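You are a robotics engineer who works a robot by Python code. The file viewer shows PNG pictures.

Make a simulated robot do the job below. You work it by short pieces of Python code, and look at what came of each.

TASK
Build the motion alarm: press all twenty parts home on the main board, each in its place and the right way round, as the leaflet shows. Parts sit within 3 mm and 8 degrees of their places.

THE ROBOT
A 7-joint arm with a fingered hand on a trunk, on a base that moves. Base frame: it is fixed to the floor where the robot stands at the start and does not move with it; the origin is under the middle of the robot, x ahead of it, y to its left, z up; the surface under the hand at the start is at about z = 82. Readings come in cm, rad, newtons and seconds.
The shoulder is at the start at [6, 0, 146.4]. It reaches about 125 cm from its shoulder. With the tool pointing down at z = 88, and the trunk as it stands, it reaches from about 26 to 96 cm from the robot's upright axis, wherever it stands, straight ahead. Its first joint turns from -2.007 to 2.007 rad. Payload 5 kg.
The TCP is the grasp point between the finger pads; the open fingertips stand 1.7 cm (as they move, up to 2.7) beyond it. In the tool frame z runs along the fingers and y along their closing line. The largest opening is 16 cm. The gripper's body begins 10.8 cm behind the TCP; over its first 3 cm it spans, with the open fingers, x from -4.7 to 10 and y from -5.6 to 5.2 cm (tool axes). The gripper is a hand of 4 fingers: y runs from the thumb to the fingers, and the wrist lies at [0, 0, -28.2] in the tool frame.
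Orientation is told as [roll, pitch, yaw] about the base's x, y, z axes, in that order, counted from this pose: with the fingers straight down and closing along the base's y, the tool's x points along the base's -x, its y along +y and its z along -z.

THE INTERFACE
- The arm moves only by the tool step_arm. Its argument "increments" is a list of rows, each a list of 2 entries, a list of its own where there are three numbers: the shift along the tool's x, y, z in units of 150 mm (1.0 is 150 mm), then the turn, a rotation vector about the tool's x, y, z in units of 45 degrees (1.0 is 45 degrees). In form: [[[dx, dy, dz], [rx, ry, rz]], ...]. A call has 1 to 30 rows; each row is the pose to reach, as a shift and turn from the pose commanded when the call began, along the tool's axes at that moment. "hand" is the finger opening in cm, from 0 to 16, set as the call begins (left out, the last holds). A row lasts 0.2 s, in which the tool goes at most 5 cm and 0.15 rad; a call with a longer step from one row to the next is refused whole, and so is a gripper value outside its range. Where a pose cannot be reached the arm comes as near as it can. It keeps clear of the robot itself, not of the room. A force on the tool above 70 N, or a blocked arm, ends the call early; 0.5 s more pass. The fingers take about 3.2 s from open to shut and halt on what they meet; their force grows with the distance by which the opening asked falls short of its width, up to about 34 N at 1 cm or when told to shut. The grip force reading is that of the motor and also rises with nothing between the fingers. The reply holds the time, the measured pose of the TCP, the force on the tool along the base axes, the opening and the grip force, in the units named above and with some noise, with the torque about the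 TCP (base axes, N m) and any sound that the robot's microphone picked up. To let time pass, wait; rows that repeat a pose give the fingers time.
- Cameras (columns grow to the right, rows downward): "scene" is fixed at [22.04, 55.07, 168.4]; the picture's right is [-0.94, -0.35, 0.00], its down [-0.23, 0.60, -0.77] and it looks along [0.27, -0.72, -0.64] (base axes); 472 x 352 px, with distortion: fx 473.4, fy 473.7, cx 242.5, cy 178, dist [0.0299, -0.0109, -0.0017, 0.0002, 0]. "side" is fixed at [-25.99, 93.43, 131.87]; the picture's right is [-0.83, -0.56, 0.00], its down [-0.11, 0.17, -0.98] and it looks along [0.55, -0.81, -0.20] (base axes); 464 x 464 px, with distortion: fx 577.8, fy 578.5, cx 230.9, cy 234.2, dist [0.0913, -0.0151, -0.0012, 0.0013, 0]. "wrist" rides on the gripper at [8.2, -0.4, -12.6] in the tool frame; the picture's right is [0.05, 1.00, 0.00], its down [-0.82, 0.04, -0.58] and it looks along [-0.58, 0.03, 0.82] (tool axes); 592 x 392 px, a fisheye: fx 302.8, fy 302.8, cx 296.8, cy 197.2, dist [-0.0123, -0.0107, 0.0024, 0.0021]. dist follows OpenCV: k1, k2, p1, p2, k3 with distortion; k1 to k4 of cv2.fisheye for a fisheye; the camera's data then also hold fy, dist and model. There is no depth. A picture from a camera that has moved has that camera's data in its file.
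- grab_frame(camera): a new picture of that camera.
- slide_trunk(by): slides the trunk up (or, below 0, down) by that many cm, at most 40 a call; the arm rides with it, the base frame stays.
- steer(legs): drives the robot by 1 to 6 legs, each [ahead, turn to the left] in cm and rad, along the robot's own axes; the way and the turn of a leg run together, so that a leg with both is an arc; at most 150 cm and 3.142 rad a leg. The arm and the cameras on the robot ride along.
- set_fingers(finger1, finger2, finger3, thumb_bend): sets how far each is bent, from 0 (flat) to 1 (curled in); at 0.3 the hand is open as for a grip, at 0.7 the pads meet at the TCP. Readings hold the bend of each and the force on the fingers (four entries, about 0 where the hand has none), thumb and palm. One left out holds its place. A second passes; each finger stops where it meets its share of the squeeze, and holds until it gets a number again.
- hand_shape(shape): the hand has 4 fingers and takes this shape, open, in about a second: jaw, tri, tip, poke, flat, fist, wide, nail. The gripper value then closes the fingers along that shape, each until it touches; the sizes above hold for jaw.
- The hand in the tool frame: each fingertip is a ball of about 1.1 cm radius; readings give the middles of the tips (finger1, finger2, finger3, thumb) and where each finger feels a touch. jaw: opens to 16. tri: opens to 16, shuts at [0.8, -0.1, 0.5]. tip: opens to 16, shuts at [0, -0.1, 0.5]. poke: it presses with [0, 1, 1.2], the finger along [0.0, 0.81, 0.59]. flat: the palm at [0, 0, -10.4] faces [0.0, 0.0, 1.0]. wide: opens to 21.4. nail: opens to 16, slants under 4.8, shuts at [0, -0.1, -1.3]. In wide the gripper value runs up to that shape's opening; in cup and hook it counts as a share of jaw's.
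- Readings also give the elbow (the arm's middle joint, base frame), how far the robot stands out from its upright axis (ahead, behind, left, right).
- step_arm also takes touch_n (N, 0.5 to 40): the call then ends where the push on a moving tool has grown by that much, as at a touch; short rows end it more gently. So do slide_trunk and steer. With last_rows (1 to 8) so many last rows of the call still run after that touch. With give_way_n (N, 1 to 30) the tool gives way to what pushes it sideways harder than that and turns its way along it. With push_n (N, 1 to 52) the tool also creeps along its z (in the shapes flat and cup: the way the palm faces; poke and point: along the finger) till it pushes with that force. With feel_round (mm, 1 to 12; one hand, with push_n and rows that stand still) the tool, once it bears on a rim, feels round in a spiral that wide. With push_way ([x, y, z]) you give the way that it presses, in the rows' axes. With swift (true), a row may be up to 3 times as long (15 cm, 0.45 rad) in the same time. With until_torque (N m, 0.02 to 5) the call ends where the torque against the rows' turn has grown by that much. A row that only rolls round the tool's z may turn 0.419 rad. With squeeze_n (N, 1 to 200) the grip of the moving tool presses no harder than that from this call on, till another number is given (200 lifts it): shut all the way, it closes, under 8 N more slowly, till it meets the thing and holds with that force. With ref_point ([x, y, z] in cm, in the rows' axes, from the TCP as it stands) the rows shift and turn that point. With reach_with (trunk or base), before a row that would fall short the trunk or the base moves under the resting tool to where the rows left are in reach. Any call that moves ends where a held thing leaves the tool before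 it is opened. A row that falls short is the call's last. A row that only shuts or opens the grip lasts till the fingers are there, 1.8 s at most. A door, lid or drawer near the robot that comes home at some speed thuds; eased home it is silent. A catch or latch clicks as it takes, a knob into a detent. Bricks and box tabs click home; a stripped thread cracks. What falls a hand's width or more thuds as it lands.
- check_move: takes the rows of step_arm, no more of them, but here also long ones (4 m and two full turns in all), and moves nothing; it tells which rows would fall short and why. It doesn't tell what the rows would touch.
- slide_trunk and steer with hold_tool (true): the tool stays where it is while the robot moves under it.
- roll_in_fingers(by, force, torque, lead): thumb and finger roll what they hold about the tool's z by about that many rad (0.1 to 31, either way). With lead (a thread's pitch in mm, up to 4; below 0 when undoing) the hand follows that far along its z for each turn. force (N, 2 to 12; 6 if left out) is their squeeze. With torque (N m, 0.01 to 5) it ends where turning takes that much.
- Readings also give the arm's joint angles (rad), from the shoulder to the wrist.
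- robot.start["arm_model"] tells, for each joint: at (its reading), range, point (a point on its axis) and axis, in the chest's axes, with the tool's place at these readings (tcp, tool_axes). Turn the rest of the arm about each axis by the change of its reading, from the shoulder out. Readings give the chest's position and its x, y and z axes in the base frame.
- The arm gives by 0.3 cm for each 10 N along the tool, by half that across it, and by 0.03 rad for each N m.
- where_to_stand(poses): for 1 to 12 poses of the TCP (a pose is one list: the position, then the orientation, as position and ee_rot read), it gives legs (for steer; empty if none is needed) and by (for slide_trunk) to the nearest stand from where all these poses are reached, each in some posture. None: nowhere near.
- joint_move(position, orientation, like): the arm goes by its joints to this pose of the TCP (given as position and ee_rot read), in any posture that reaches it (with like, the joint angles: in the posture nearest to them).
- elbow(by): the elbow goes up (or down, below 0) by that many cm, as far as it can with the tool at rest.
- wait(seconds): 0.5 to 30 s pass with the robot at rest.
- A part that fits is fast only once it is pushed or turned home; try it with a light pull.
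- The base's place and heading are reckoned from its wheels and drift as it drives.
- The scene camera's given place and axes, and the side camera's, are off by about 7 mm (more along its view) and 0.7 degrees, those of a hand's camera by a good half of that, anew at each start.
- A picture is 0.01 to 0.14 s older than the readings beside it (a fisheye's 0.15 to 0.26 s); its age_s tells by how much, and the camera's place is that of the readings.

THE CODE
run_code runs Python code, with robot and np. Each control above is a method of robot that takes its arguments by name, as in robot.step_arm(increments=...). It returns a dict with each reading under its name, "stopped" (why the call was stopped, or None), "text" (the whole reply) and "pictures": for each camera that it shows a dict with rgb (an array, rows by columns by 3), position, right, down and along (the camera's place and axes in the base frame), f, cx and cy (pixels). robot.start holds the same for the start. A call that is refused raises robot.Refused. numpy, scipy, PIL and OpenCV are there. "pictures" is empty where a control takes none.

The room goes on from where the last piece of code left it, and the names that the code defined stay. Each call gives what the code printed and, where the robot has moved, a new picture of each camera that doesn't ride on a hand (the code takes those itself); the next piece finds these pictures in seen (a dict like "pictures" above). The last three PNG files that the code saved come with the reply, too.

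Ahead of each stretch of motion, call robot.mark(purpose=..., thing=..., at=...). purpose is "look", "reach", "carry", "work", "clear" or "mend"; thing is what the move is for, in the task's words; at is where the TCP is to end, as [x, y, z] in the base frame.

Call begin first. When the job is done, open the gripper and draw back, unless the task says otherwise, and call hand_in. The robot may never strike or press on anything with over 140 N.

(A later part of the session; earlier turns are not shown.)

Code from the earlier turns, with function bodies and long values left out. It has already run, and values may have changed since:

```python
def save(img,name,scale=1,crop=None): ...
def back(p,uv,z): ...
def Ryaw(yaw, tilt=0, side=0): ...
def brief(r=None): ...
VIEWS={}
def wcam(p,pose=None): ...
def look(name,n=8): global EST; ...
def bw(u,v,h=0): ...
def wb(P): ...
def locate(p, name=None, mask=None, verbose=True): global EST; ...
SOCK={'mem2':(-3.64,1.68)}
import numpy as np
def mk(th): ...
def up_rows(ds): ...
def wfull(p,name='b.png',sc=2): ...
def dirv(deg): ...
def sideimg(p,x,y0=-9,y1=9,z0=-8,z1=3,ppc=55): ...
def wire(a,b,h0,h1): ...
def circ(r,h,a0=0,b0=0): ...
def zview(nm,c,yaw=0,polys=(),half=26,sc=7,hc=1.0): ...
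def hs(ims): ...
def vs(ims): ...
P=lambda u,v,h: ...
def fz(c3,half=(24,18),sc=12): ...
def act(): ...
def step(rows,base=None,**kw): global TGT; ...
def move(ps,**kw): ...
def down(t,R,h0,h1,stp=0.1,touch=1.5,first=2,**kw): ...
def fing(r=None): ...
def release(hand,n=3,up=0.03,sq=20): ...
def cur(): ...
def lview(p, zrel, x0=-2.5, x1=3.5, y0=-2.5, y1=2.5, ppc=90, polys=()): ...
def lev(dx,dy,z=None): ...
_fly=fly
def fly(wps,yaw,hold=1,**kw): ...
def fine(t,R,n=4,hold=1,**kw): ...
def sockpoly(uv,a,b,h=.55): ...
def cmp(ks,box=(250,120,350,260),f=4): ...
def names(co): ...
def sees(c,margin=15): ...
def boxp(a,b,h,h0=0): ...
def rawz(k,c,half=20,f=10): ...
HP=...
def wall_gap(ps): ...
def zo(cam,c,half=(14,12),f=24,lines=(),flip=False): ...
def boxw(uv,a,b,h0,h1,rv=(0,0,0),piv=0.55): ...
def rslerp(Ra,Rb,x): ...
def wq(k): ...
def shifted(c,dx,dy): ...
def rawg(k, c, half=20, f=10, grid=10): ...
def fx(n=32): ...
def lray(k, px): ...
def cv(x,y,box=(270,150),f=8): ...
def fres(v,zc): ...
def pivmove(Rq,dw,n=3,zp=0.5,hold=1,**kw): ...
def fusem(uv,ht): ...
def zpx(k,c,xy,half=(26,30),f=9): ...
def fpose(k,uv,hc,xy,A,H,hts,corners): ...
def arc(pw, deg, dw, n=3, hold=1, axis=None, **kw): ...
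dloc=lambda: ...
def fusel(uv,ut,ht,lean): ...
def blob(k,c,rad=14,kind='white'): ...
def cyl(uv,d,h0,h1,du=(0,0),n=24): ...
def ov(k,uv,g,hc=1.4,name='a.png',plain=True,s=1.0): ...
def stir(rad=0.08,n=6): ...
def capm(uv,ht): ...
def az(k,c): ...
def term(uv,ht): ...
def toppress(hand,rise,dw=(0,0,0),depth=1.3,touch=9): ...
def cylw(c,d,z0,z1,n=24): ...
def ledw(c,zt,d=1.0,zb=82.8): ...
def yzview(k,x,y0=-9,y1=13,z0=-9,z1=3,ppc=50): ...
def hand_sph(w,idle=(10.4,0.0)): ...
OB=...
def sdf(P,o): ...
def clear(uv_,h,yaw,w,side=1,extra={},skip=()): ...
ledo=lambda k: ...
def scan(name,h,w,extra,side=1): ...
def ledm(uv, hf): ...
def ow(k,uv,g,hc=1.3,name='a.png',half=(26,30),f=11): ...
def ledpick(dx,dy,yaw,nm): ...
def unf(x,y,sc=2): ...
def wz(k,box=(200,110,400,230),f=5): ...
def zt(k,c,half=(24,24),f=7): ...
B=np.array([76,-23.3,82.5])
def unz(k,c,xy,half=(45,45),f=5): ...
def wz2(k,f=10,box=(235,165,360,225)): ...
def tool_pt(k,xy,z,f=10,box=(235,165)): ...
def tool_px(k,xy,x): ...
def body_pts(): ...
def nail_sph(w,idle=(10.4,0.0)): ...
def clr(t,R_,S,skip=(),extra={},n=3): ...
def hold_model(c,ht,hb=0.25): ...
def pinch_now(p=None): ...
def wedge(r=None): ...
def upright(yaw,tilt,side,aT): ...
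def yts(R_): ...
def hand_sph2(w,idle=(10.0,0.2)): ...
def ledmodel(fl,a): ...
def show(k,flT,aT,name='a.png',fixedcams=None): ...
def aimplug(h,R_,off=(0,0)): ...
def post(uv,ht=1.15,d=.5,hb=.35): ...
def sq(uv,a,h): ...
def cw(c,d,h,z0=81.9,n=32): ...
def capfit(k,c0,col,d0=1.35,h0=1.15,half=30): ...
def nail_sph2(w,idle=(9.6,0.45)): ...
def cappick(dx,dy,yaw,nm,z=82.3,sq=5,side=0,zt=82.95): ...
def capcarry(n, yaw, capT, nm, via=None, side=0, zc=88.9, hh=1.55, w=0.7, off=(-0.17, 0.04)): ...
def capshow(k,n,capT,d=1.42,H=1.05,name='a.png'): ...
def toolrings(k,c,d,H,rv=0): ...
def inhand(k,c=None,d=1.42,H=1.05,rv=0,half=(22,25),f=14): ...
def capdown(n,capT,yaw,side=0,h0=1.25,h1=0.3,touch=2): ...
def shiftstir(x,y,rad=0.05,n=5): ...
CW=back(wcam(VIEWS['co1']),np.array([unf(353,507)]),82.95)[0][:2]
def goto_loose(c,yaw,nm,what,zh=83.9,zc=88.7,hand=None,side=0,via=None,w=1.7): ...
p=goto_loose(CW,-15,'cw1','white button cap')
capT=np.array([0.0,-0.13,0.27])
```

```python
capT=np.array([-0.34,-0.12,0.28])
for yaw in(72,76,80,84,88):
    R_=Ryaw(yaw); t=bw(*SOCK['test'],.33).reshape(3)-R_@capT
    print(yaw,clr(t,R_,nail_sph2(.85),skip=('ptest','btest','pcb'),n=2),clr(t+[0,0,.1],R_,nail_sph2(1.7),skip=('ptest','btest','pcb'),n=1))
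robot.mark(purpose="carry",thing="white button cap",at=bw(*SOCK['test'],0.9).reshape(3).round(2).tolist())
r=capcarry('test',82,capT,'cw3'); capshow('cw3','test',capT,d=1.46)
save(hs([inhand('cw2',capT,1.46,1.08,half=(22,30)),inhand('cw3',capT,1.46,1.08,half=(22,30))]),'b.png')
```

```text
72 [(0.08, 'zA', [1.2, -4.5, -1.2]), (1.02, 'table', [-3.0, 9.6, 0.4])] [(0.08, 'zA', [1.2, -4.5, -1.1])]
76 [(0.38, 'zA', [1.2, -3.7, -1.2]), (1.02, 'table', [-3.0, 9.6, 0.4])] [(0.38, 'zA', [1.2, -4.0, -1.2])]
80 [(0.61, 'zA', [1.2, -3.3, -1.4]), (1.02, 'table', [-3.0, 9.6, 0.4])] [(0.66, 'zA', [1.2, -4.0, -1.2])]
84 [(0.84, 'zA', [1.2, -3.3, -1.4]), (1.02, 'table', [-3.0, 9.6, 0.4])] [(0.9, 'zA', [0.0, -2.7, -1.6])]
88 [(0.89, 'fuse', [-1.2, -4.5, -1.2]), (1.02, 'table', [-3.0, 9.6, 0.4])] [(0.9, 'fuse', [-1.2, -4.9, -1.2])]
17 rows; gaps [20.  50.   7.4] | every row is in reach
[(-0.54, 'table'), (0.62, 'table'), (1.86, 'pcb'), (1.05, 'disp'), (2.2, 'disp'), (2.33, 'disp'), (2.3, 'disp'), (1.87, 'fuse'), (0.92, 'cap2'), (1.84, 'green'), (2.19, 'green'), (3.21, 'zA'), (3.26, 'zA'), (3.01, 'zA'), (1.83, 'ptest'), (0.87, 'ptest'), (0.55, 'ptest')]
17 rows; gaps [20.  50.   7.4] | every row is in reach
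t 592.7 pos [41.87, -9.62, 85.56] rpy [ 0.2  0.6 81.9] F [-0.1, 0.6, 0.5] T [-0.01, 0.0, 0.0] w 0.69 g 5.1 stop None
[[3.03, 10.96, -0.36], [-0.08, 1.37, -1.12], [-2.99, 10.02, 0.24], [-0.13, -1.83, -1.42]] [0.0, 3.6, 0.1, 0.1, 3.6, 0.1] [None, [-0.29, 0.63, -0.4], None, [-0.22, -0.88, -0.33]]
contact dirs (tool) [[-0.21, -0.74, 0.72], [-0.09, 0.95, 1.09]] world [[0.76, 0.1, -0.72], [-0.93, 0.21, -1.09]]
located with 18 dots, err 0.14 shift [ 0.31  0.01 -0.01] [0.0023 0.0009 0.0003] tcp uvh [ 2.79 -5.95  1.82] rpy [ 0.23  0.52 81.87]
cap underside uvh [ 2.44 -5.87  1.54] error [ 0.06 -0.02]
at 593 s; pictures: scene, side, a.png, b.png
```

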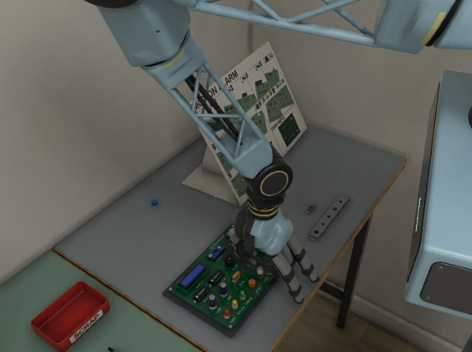

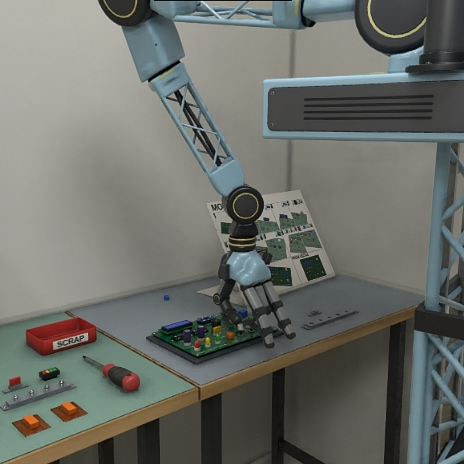

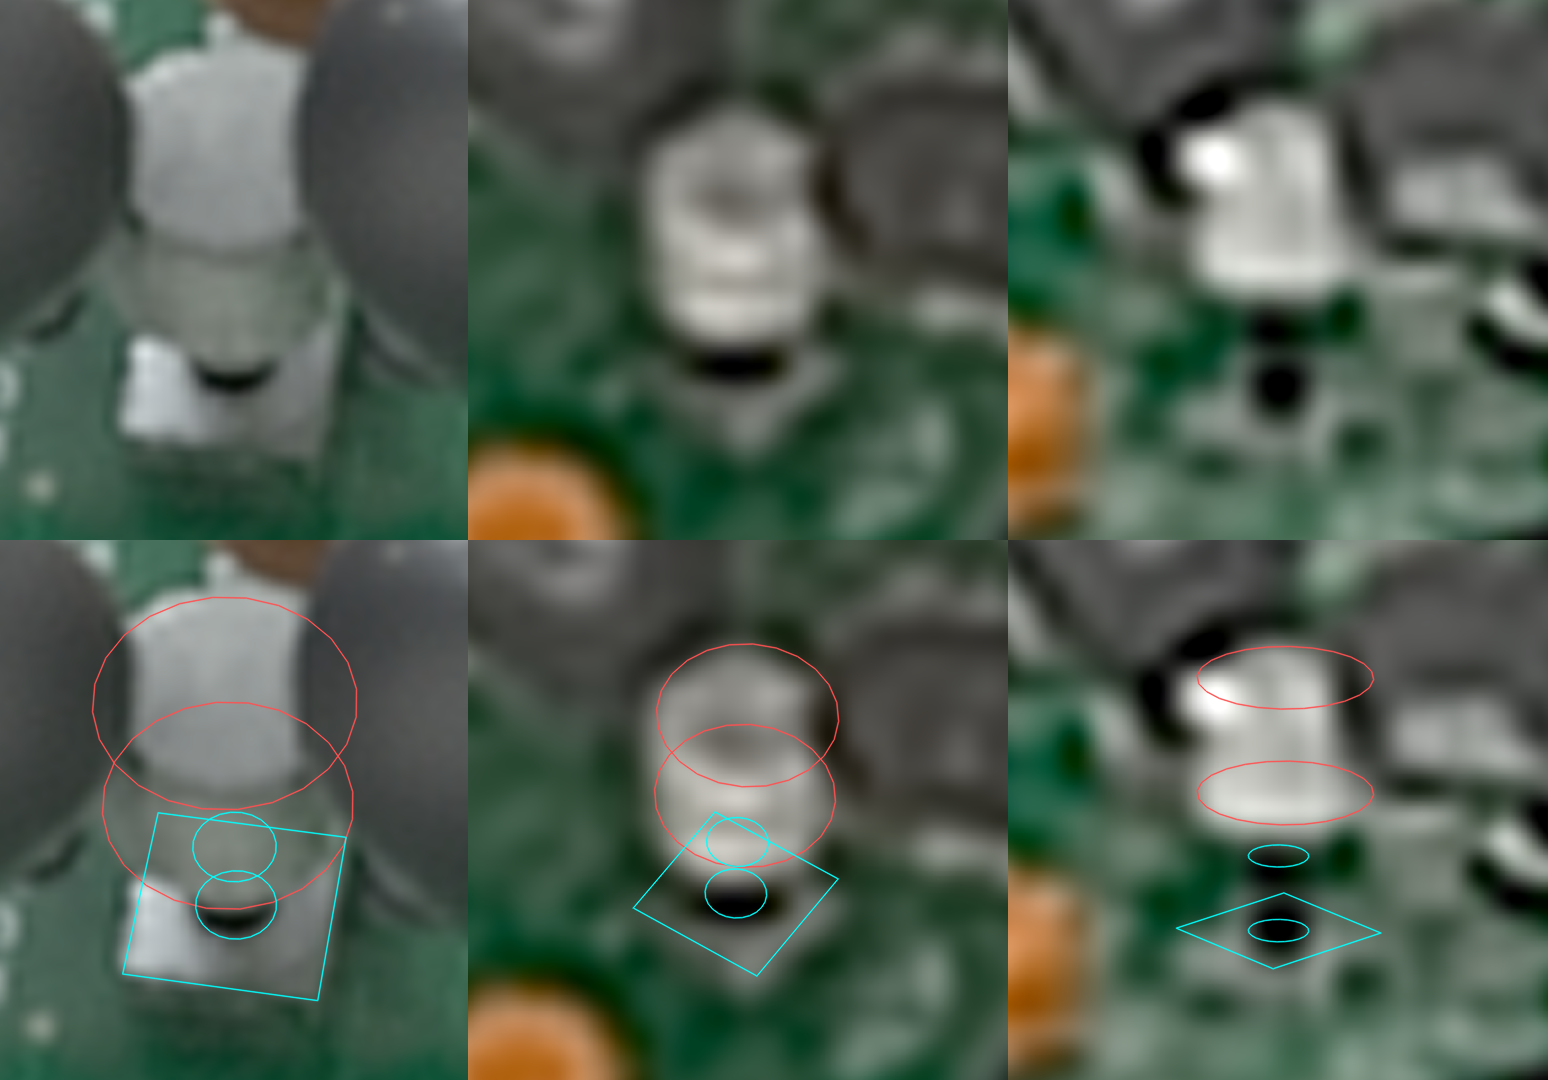

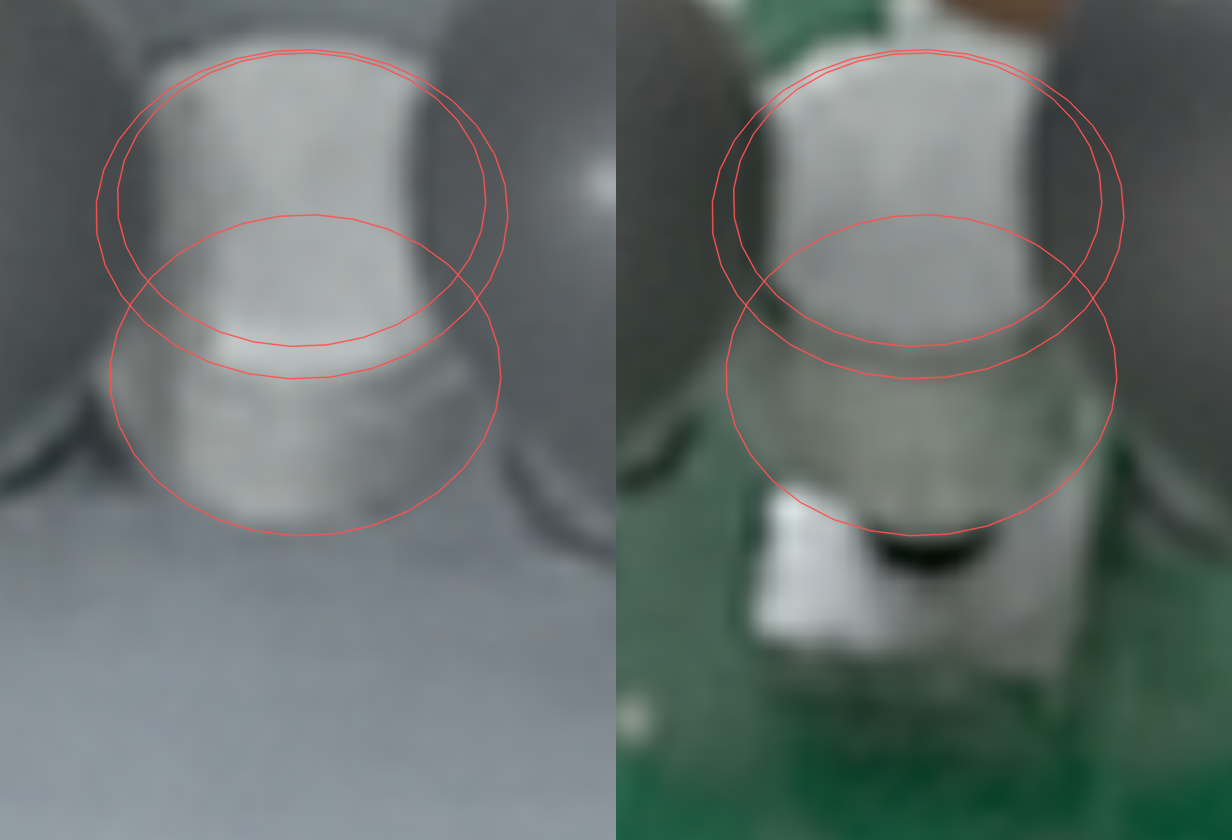

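```python
capT=np.array([-0.40,-0.14,0.35])
robot.mark(purpose="work",thing="white button cap",at=bw(*SOCK['test'],0.6).reshape(3).round(2).tolist())
r=capdown('test',capT,82)
p=look('cw4',6); locate(p); capshow('cw4','test',capT,d=1.46)
save(hs([inhand('cw3',capT,1.46,1.08,half=(22,30)),inhand('cw4',capT,1.46,1.08,half=(22,30))]),'b.png')
```

```text
shift [ 0.01 -0.01]
t 594.7 pos [41.91, -9.56, 84.91] rpy [ 0.2  0.6 81.9] F [0.0, 0.1, -0.2] T [0.0, 0.01, -0.02] w 0.71 g 3.7 stop stopped in row 8: the force on the tool changed by as much as was asked; the commanded pose now lies on the row's line, as far along as the tool got
[0.0, 3.3, 0.0, 0.0, 2.6, 0.1] [None, [-0.36, 0.59, -0.42], None, [-0.44, -0.89, -0.28]]
located with 18 dots, err 0.15 shift [ 0.23  0.07 -0.01] [ 0.0002 -0.0003  0.0006] tcp uvh [ 2.72 -5.91  1.18] rpy [ 0.18  0.6  81.88]
cap underside uvh [ 2.31 -5.82  0.82] error [-0.07  0.03]
at 595 s; pictures: scene, side, a.png, b.png
```

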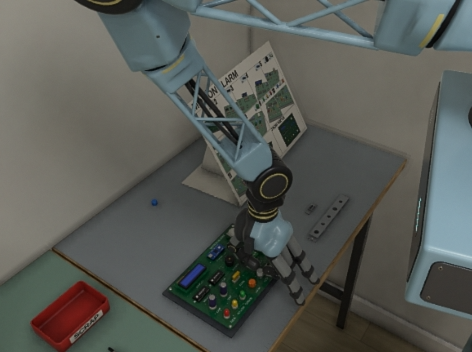

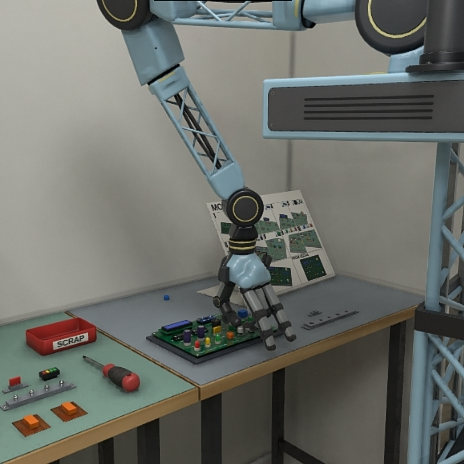

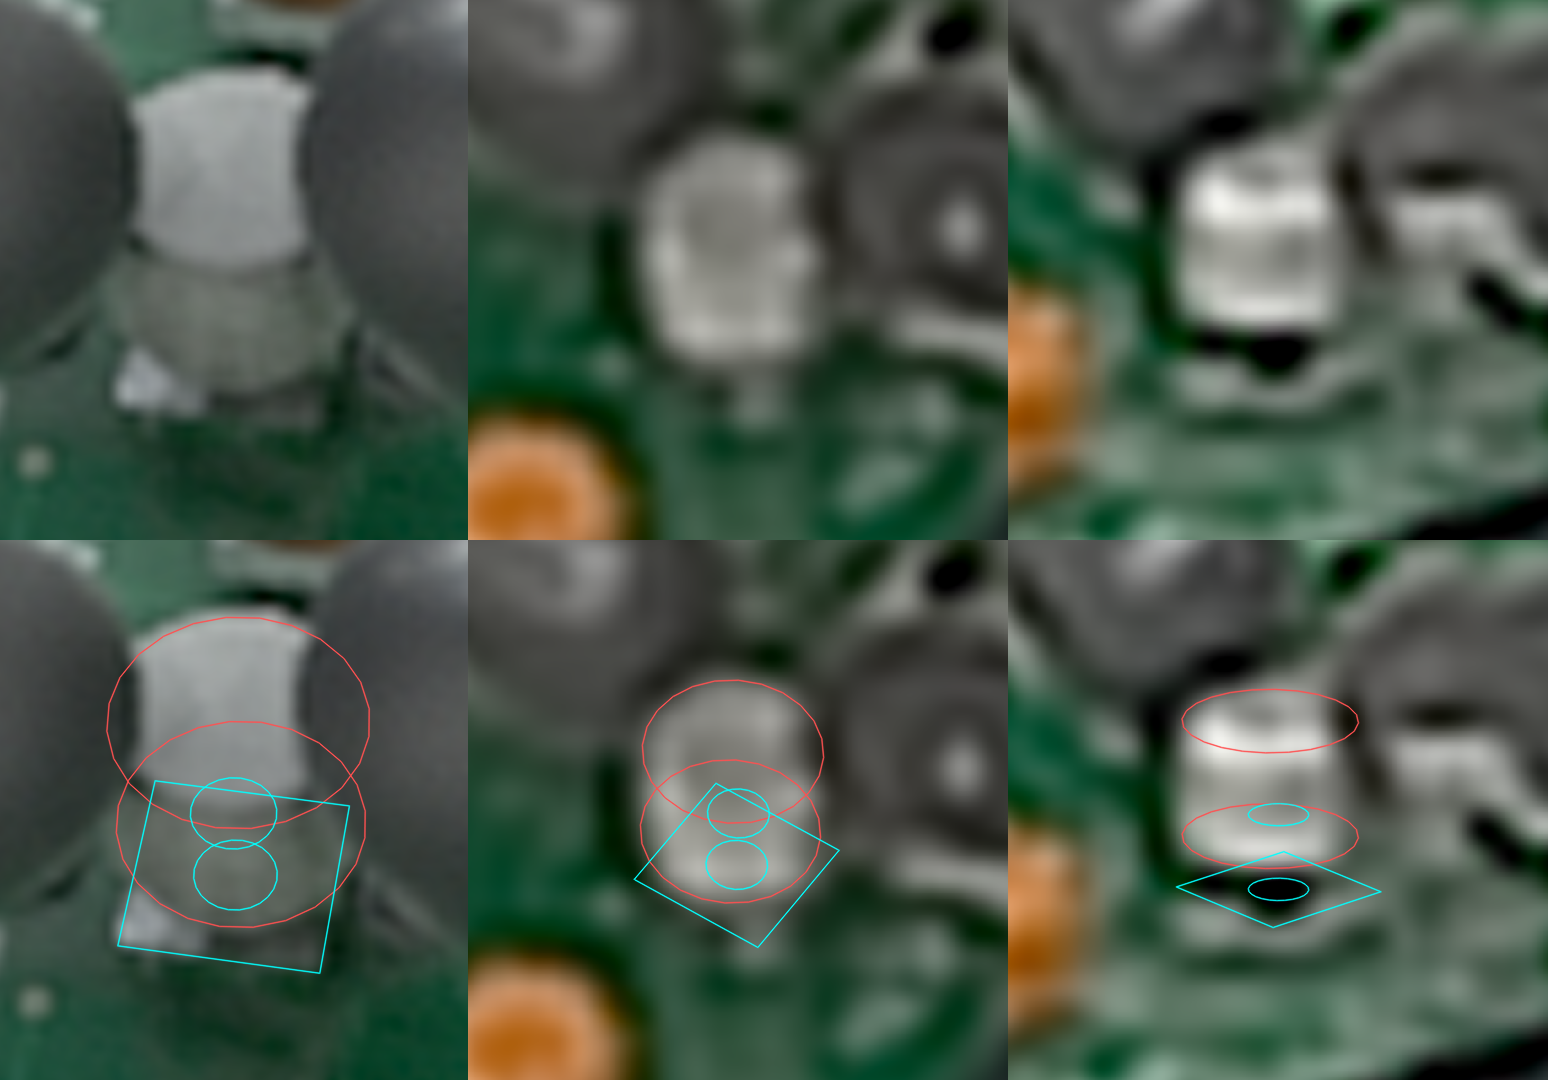

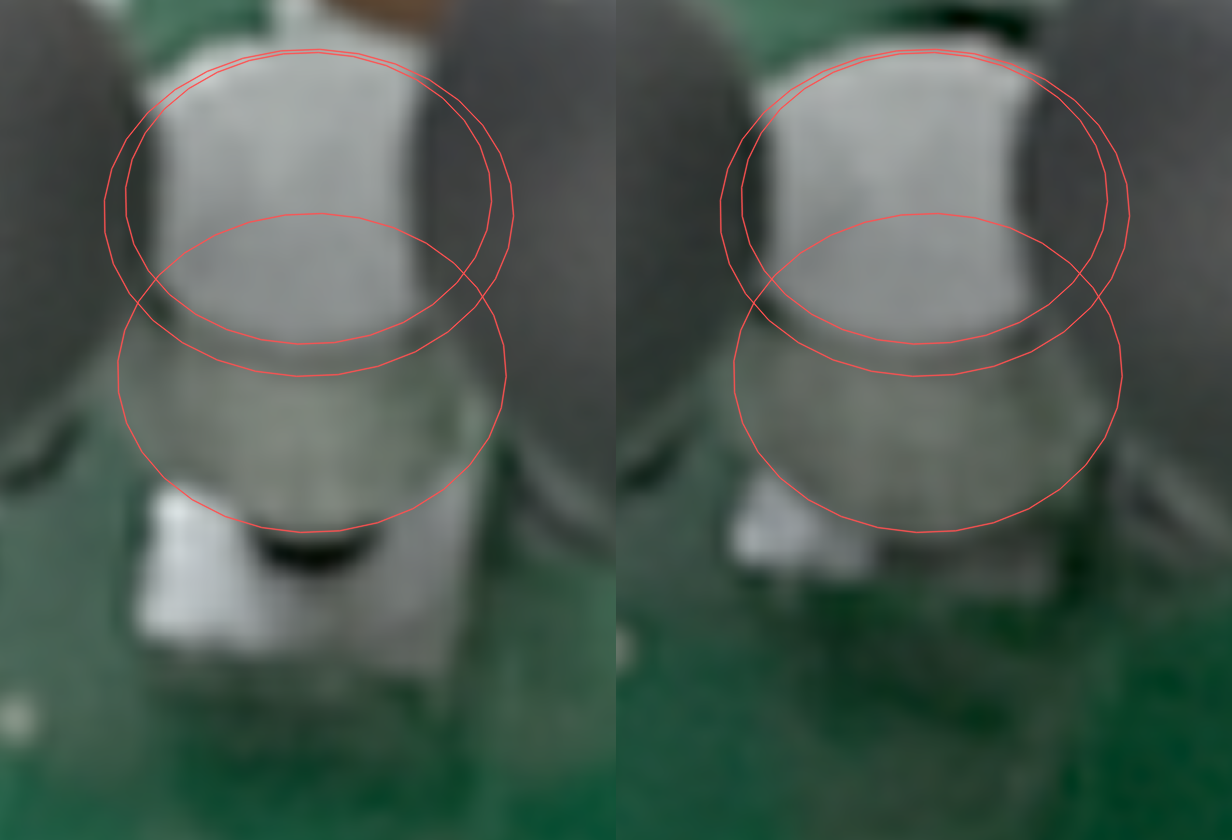

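```python
r=step(shiftstir(0.04,0.02,rad=0.04,n=4),hand=0,squeeze_n=7,push_n=9); brief(); fing()
p=look('cw5',6); locate(p); capshow('cw5','test',capT,d=1.46)
```

```text
>>> heard: snap
t 596.6 pos [42.0, -9.68, 84.28] rpy [ 0.1  0.6 81.9] F [-1.2, -0.3, 8.3] T [0.0, -0.03, 0.01] w 0.83 g 7.2 stop None
[[3.03, 10.6, 0.0], [0.06, 1.3, -1.24], [-3.0, 9.52, 0.41], [-0.03, -1.7, -1.31]] [0.1, 9.4, 0.1, 0.0, 8.9, 0.1] [None, [-0.34, 0.7, -0.4], None, [-0.3, -0.83, -0.41]]
located with 19 dots, err 0.13 shift [0.21 0.13 0.01] [ 0.0001 -0.0005  0.0006] tcp uvh [ 2.73 -5.86  0.52] rpy [6.000e-02 5.200e-01 8.187e+01]
cap underside uvh [ 2.32 -5.77  0.17] error [-0.06  0.08]
at 597 s; pictures: scene, side, a.png
```

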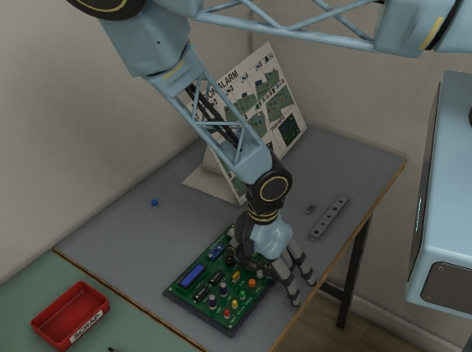

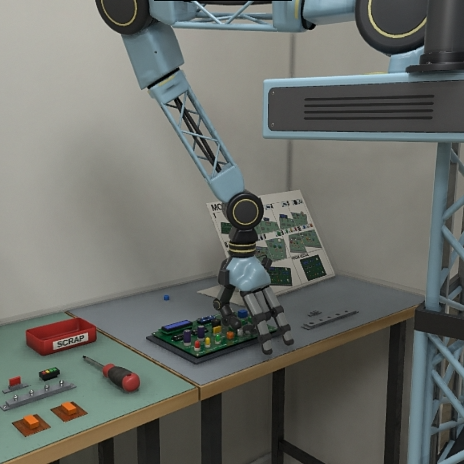

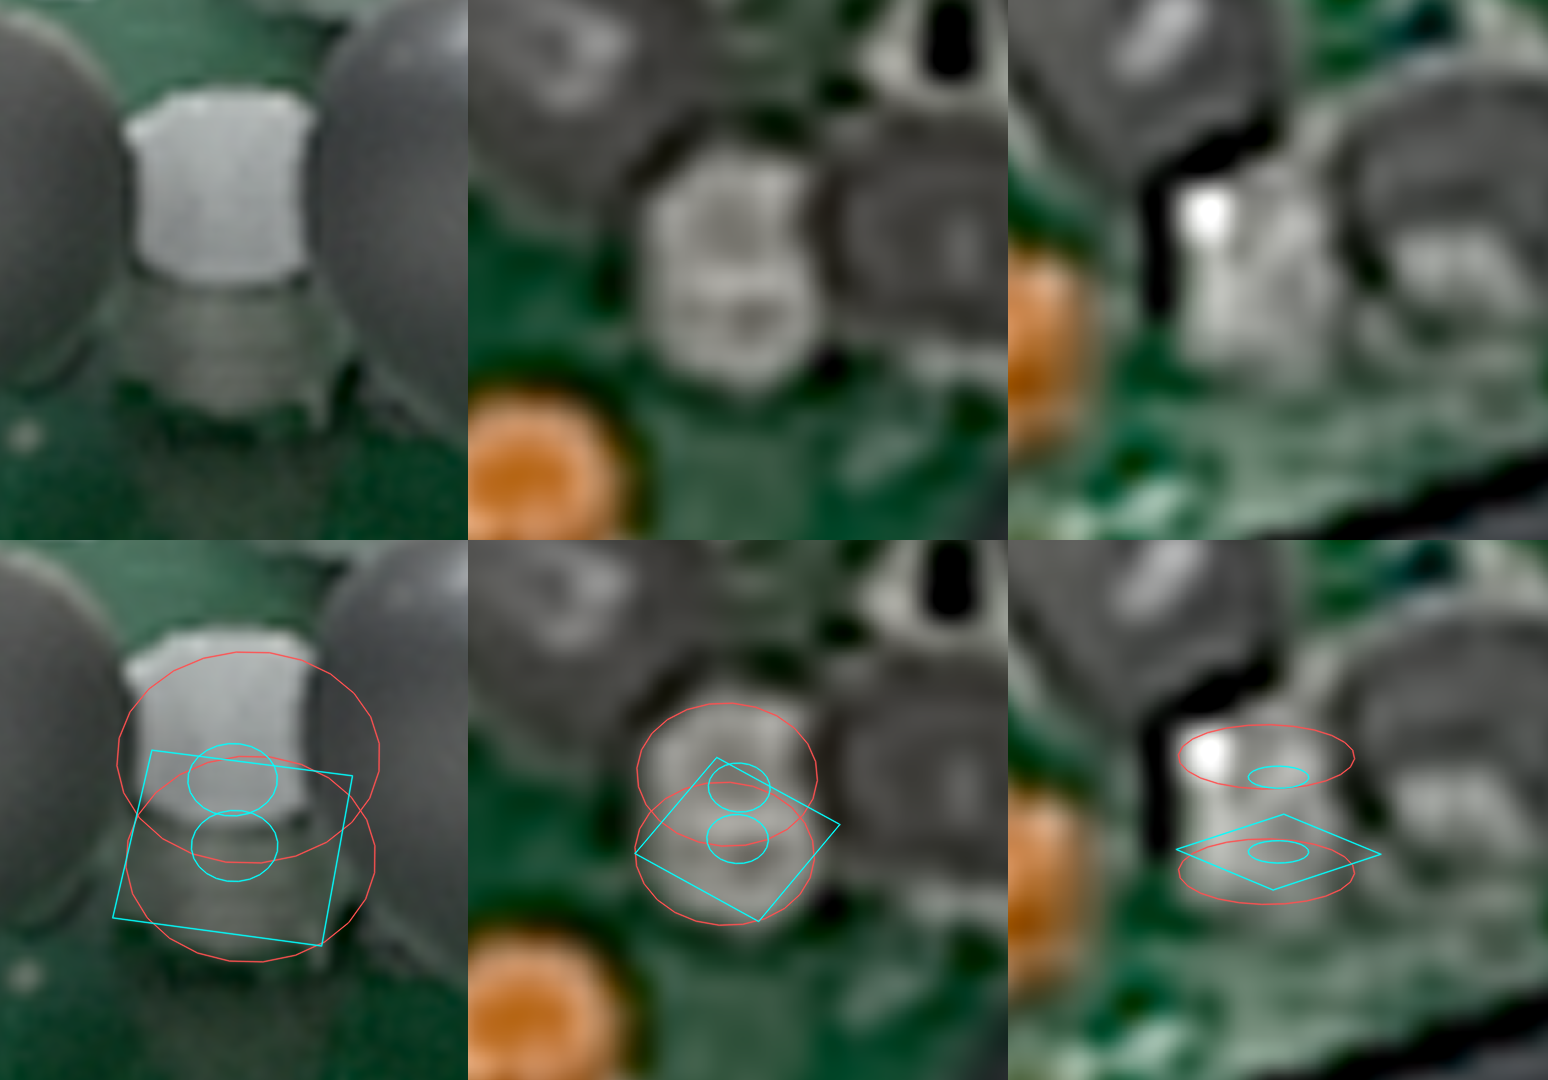

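```python
OB['ctest']=('c',*SOCK['test'],.73,1.45)
robot.mark(purpose="clear",thing="white button cap",at=[42.0,-9.7,88])
r=step(up_rows([0.15,0.25,0.3]),hand=1.8,squeeze_n=20); brief(); fing()
res=[]
for yaw in list(range(20,50,5))+list(range(112,146,4)):
  for side in(0,-3):
    for cx in(-.3,0,.3):
        R_=Ryaw(yaw,0,side); t=bw(*SOCK['stop'],.35).reshape(3)-R_@[cx,-.13,.18]
        a=clr(t,R_,nail_sph2(.85),skip=('pstop','bstop'),n=3); a=[x for x in a if not(x[1]=='pcb' and abs(x[2][1])<3)][0]
        b=clr(t+[0,0,.1],R_,nail_sph2(1.5),skip=('pstop','bstop'),n=3); b=[x for x in b if not(x[1]=='pcb' and abs(x[2][1])<3)][0]
        res.append((min(a[0],b[0]),yaw,side,cx,a[:2],b[:2]))
for x in sorted(res,reverse=True)[:12]: print(x)
for x in sorted([x for x in res if x[1]<60],reverse=True)[:5]: print(x)
t=bw(*SOCK['stop'],.55).reshape(3)
for yaw in(120,130):
    ps=_fly([[act()[0][0],act()[0][1],88],[t[0],t[1],88],t],yaw,dry=True)
```

```text
t 597.7 pos [41.95, -9.67, 84.36] rpy [ 0.2  0.6 81.9] F [0.1, -0.6, 0.0] T [0.02, 0.02, -0.01] w 1.67 g 0.0 stop None
[[3.03, 10.6, 0.0], [0.06, 1.89, -1.17], [-3.02, 9.61, 0.45], [0.01, -2.03, -1.52]] [0.1, 0.0, 0.0, 0.0, 0.0, 0.0] None
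(0.35, 132, -3, -0.3, (0.35, 'ctest'), (0.35, 'ctest'))
(0.33, 124, -3, 0, (0.33, 'zA'), (0.34, 'ctest'))
(0.31, 128, -3, -0.3, (0.31, 'zA'), (0.31, 'zA'))
(0.28, 132, 0, -0.3, (0.28, 'ctest'), (0.28, 'ctest'))
(0.28, 124, 0, 0, (0.29, 'ctest'), (0.28, 'ctest'))
(0.26, 128, 0, -0.3, (0.26, 'zA'), (0.26, 'zA'))
(0.22, 136, -3, -0.3, (0.23, 'ctest'), (0.22, 'ctest'))
(0.22, 128, -3, 0, (0.23, 'ctest'), (0.22, 'ctest'))
(0.2, 116, -3, 0.3, (0.2, 'zA'), (0.3, 'ctest'))
(0.19, 120, -3, 0.3, (0.19, 'ctest'), (0.19, 'ctest'))
(0.16, 120, -3, 0, (0.16, 'zA'), (0.25, 'zA'))
(0.15, 128, 0, 0, (0.15, 'ctest'), (0.15, 'ctest'))
(-0.03, 30, -3, -0.3, (-0.02, 'zB'), (-0.03, 'zB'))
(-0.05, 35, -3, 0.3, (-0.05, 'zB'), (-0.02, 'zA'))
(-0.06, 45, -3, -0.3, (-0.06, 'zB'), (-0.04, 'zB'))
(-0.06, 40, -3, 0, (-0.06, 'zB'), (-0.03, 'zB'))
(-0.07, 40, -3, -0.3, (-0.06, 'zB'), (-0.07, 'zB'))
8 rows; gaps [37.7 46.4 16.5] | every row is in reach
10 rows; gaps [36.7 45.4 16.3] | every row is in reach
at 598 s; pictures: scene, side
```

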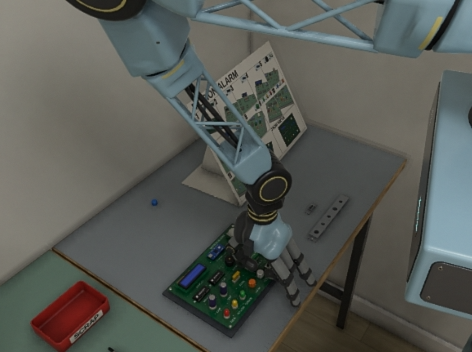

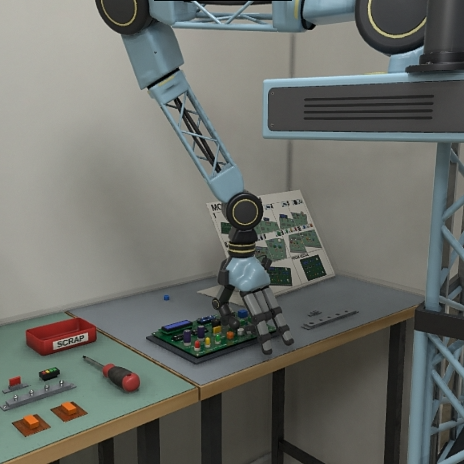

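```python
CB_=np.array([76.37,-23.27]); print(capfit('co1',B,'blue',half=14),capfit('cw1',B,'blue',half=12))
pa,_=cur()
for yaw in(55,65,75,85,95):
    ps=_fly([[pa[0],pa[1],86.7],[44,-10.5,88.7],[75,-22.7,88.2],[*CB_,85.9],[*CB_,82.3]],yaw,dry=True,v=3.6,blend=1.4)
print(HP)
```

```text
(array([ 76.63, -23.39,   1.33,   1.08]), np.float64(0.16)) (array([ 76.29, -23.2 ,   1.28,   1.03]), np.float64(0.09))
16 rows; gaps [ 2.6 45.9  1.7] | every row is in reach
16 rows; gaps [ 2.4 45.6  1.8] | every row is in reach
16 rows; gaps [ 2.3 45.5  2. ] | every row is in reach
16 rows; gaps [ 2.4 45.7  2.1] | every row is in reach
16 rows; gaps [ 2.6 46.1  2.5] | every row is in reach
[[  3.   12.5  -1.5   1.1]
 [ -3.   12.5  -1.5   1.1]
 [  3.    9.   -7.    1.5]
 [ -3.    9.   -7.    1.5]
 [  8.7  -0.4 -12.6   2. ]
 [  6.5   0.  -16.    1.2]
 [  0.   -5.5  -4.    1.7]
 [  0.   -4.2  -9.    1.7]
 [  0.    0.  -13.    6. ]
 [  0.    0.  -21.    4.2]
 [  0.    0.  -28.2   5.6]]
at 598 s; pictures: scene, side
```

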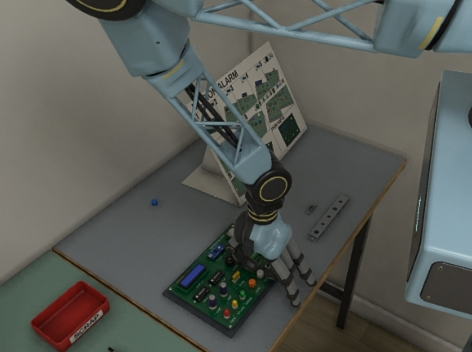

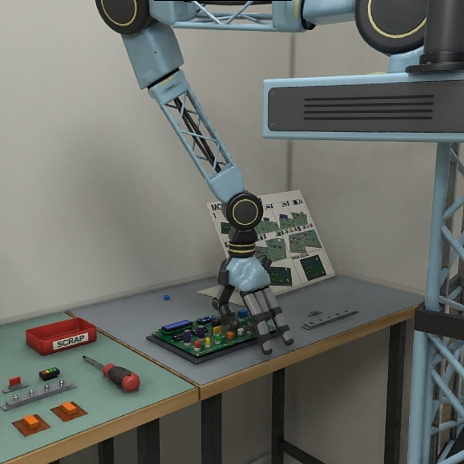

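```python
print(wall_gap([(np.r_[CB_,z],Ryaw(98)) for z in(82.3,84,86,88)]))
CB_=np.array([76.33,-23.25])
p=goto_loose(CB_,98,'cb1','blue button cap',via=[[60,-13.5,88.8],[72.5,-18.5,88.6]])
save(lview(p,p['pose'][0][2]-83.05,-2.5,2.5,-3,3,ppc=130),'a.png'); wfull(p,'b.png'); print(capfit('cb1',B,'blue'),np.round(yts(p['pose'][1]),1))
```

```text
[ 2.7 46.3  5.3]
15 rows; gaps [ 2.7 46.3  5.2] | every row is in reach
[(0.46, 'ctest'), (1.99, 'ctest'), (3.19, 'zA'), (3.16, 'buz'), (2.44, 'ctest'), (2.24, 'zB'), (2.03, 'r1'), (1.77, 'pir'), (2.84, 'ctrl'), (4.86, 'pcb'), (5.56, 'table'), (5.24, 'table'), (3.24, 'table'), (1.5, 'table'), (0.9, 'table')]
15 rows; gaps [ 2.7 46.3  5.2] | every row is in reach
t 601.7 pos [76.32, -23.15, 83.69] rpy [-0.1 -0.4 98. ] F [0.7, 0.2, -0.1] T [0.01, -0.01, -0.02] w 1.82 g 0.0 stop None
[[3.04, 12.4, -1.46], [0.06, 1.89, -1.17], [-3.02, 12.37, -1.54], [0.03, -2.15, -1.37]] [0.1, 0.0, 0.0, 0.1, 0.0, 0.1] None
[ 76.28 -23.15  83.61]
(array([ 76.23, -23.46,   1.42,   1.08]), np.float64(0.18)) [98.   0.4 -0. ]
at 602 s; pictures: scene, side, a.png, b.png
```

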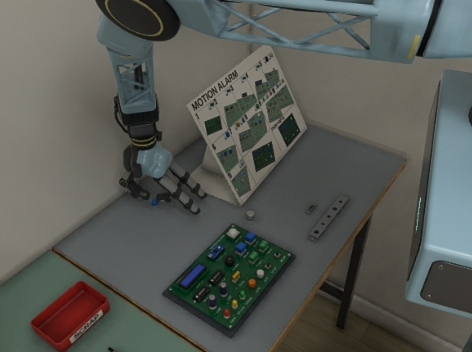

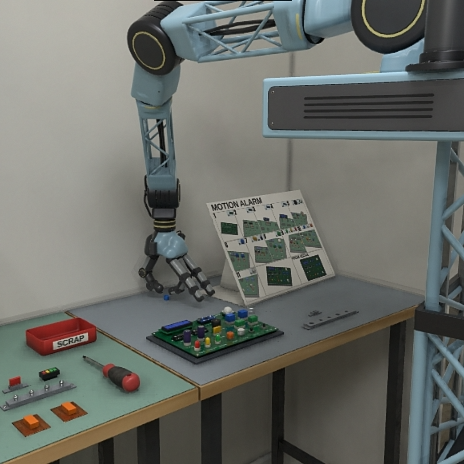

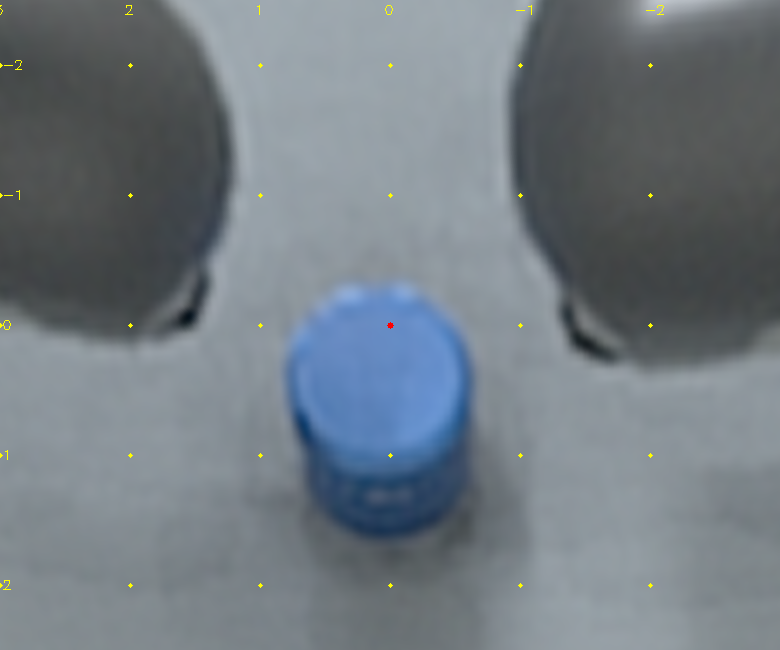

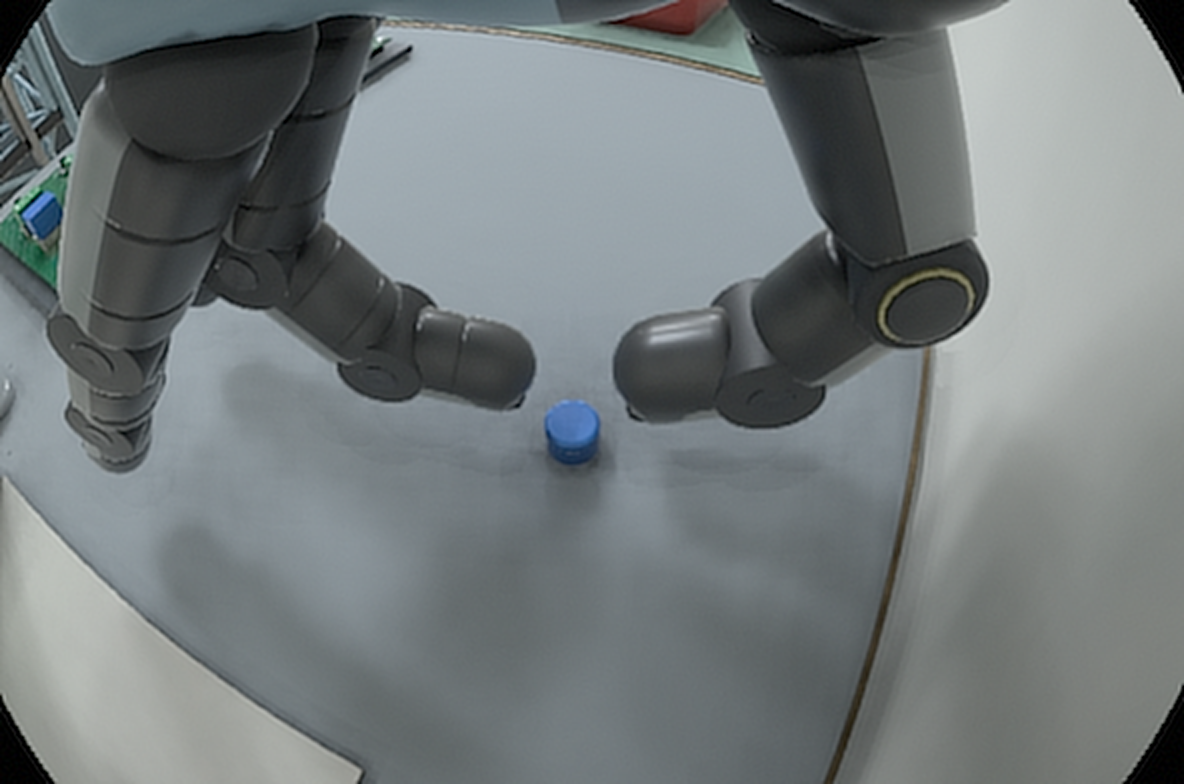

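```python
tq=lev(0.38,0.17,82.27); r=fine(tq,Ryaw(98),n=4,hold=1); fing()
p=look('cb2',8); print(p['pose'][0].round(2),capfit('cb2',B,'blue'))
save(hs([inhand('cb2',np.array([0,-.13,.33]),1.44,1.08,half=(26,30),f=12),inhand('co2',np.array([.12,-.13,.33]),1.44,1.08,half=(26,30),f=12)]),'a.png')
```

```text
t 603.0 pos [76.16, -23.53, 82.29] rpy [-0.2 -0.3 98. ] F [0.2, 0.1, 0.6] T [-0.01, 0.01, 0.01] w 1.82 g 0.0 stop None
[[3.04, 12.4, -1.46], [0.06, 1.89, -1.17], [-3.02, 12.37, -1.54], [0.03, -2.15, -1.37]] [0.0, 0.1, 0.1, 0.0, 0.0, 0.0] None
[ 76.1  -23.47  82.36] (array([ 76.27, -23.21,   1.49,   1.  ]), np.float64(0.38))
at 603 s; pictures: scene, side, a.png
```

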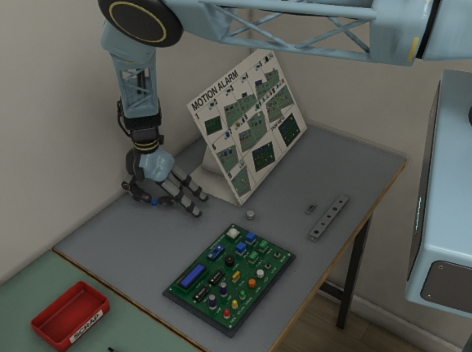

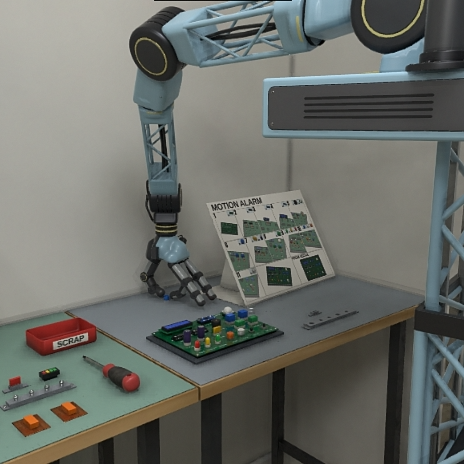

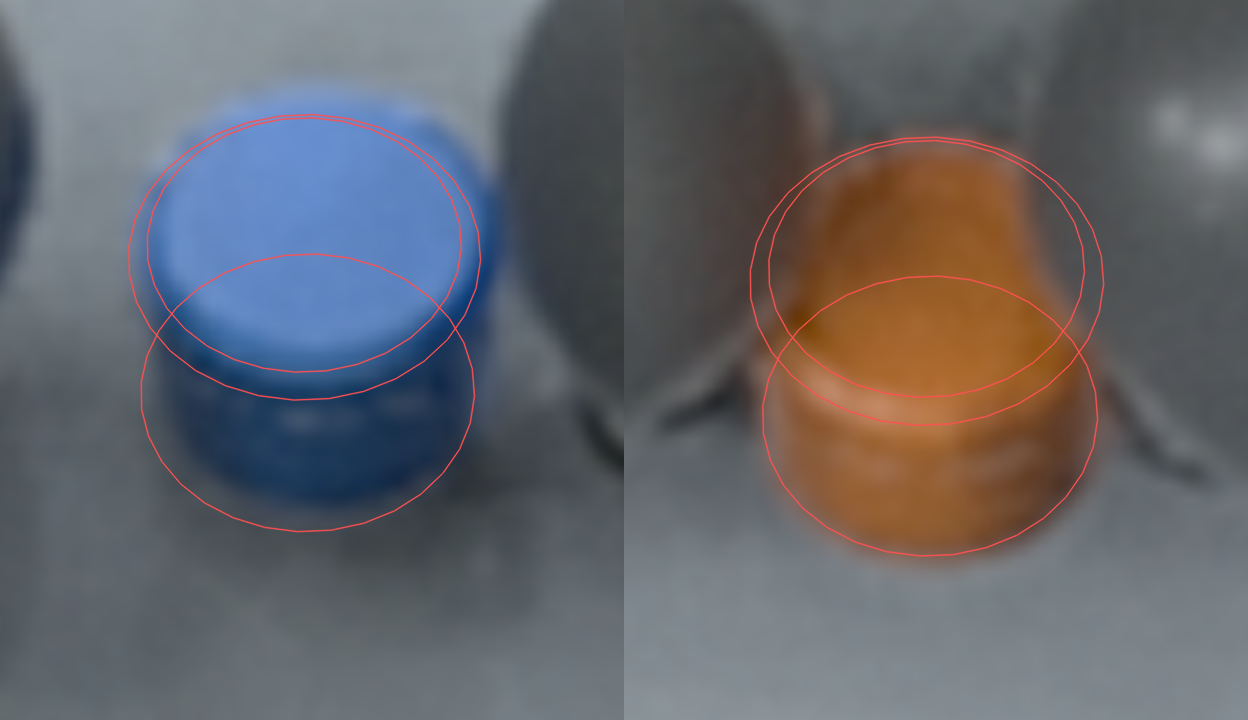

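```python
pa,Ra=cur(); q=pa+Ryaw(98)@np.array([0,-0.04,0])
r=move([(q,Ra)]*5,hand=0,squeeze_n=5); fing(); wedge()
p=look('cb3',8)
capT=np.array([-0.15,-0.13,0.33])
save(hs([inhand('cb3',capT,1.44,1.08,half=(26,30),f=12)]),'a.png')
pa,_=cur(); t=bw(*SOCK['stop'],1.9).reshape(3)
ps=_fly([[pa[0],pa[1],86.4],[74.5,-21,88.9],[66,-15,88.9],[t[0]+1.5,t[1],88.9],[t[0],t[1],87],t],127,dry=True,v=3.2,lead=2,tail=2,blend=1.2)
```

```text
t 604.9 pos [75.9, -23.58, 82.62] rpy [ 0.6 -0.3 97.8] F [-2.3, 0.6, 4.9] T [-0.09, 0.49, -0.02] w 0.68 g 5.1 stop None
[[2.98, 10.79, -0.17], [0.04, 1.43, -1.18], [-3.01, 10.89, -0.28], [0.03, -1.7, -1.37]] [2.7, 4.2, 2.2, 0.0, 4.3, 0.0] [[2.96, 10.76, 0.67], [-0.07, 0.7, -0.26], [-2.99, 10.98, 0.78], [-0.16, -0.8, -0.39]]
contact dirs (tool) [[-0.11, -0.73, 0.92], [-0.19, 0.9, 0.98]] world [[0.7, 0.21, -0.93], [-0.93, 0.07, -0.97]]
17 rows; gaps [ 3.  45.7  5.2] | every row is in reach
at 605 s; pictures: scene, side, a.png
```

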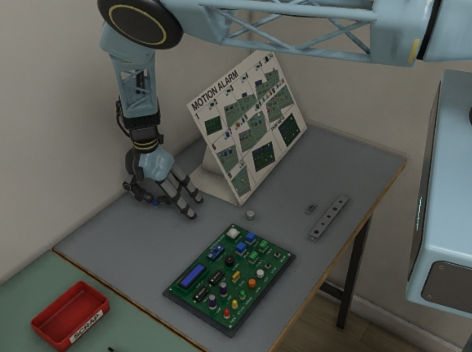

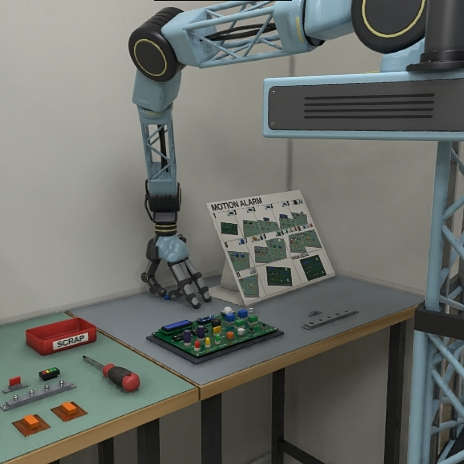

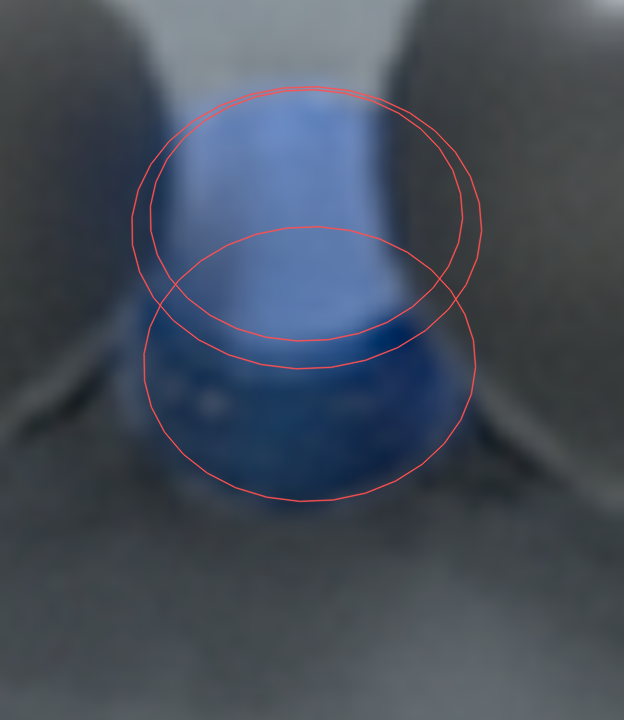

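```python
capT=np.array([-0.14,-0.08,0.33])
robot.mark(purpose="carry",thing="blue button cap",at=bw(*SOCK['stop'],0.9).reshape(3).round(2).tolist())
r=capcarry('stop',127,capT,'cb4',via=[[66,-16,88.9]],off=(-0.24,-0.02)); capshow('cb4','stop',capT,d=1.46)
save(hs([inhand('cb3',capT,1.44,1.08,half=(22,30)),inhand('cb4',capT,1.44,1.08,half=(22,30))]),'b.png')
```

```text
17 rows; gaps [ 3.  45.4  3.7] | every row is in reach
[(-0.18, 'table'), (1.69, 'table'), (4.49, 'table'), (5.6, 'table'), (5.6, 'table'), (4.06, 'pir'), (2.35, 'pir'), (1.7, 'pir'), (1.78, 'r1'), (1.98, 'r2'), (1.85, 'zB'), (2.71, 'pdelay'), (2.99, 'r1'), (2.97, 'zA'), (2.49, 'zA'), (1.07, 'pstop'), (0.55, 'pstop')]
17 rows; gaps [ 3.  45.4  3.7] | every row is in reach
t 609.0 pos [41.43, -12.61, 85.2] rpy [ -0.3   0.6 127.3] F [0.0, 0.1, 0.8] T [0.02, -0.05, 0.0] w 0.67 g 5.2 stop None
[[3.02, 10.05, 0.27], [0.04, 1.43, -1.18], [-2.99, 10.5, 0.04], [0.03, -1.7, -1.37]] [0.0, 4.2, 0.0, 0.0, 3.9, 0.0] [None, [-0.02, 0.68, -0.19], None, [-0.21, -0.81, -0.31]]
contact dirs (tool) [[-0.06, -0.75, 0.99], [-0.24, 0.89, 1.06]] world [[0.57, 0.5, -0.99], [-0.84, -0.35, -1.07]]
located with 17 dots, err 0.08 shift [ 0.16  0.16 -0.  ] [ 0.0007 -0.0001  0.0007] tcp uvh [ 5.67 -5.73  1.36] rpy [ -0.3    0.58 127.26]
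cap underside uvh [ 5.52 -5.79  1.03] error [-0.    0.06]
at 609 s; pictures: scene, side, a.png, b.png
```

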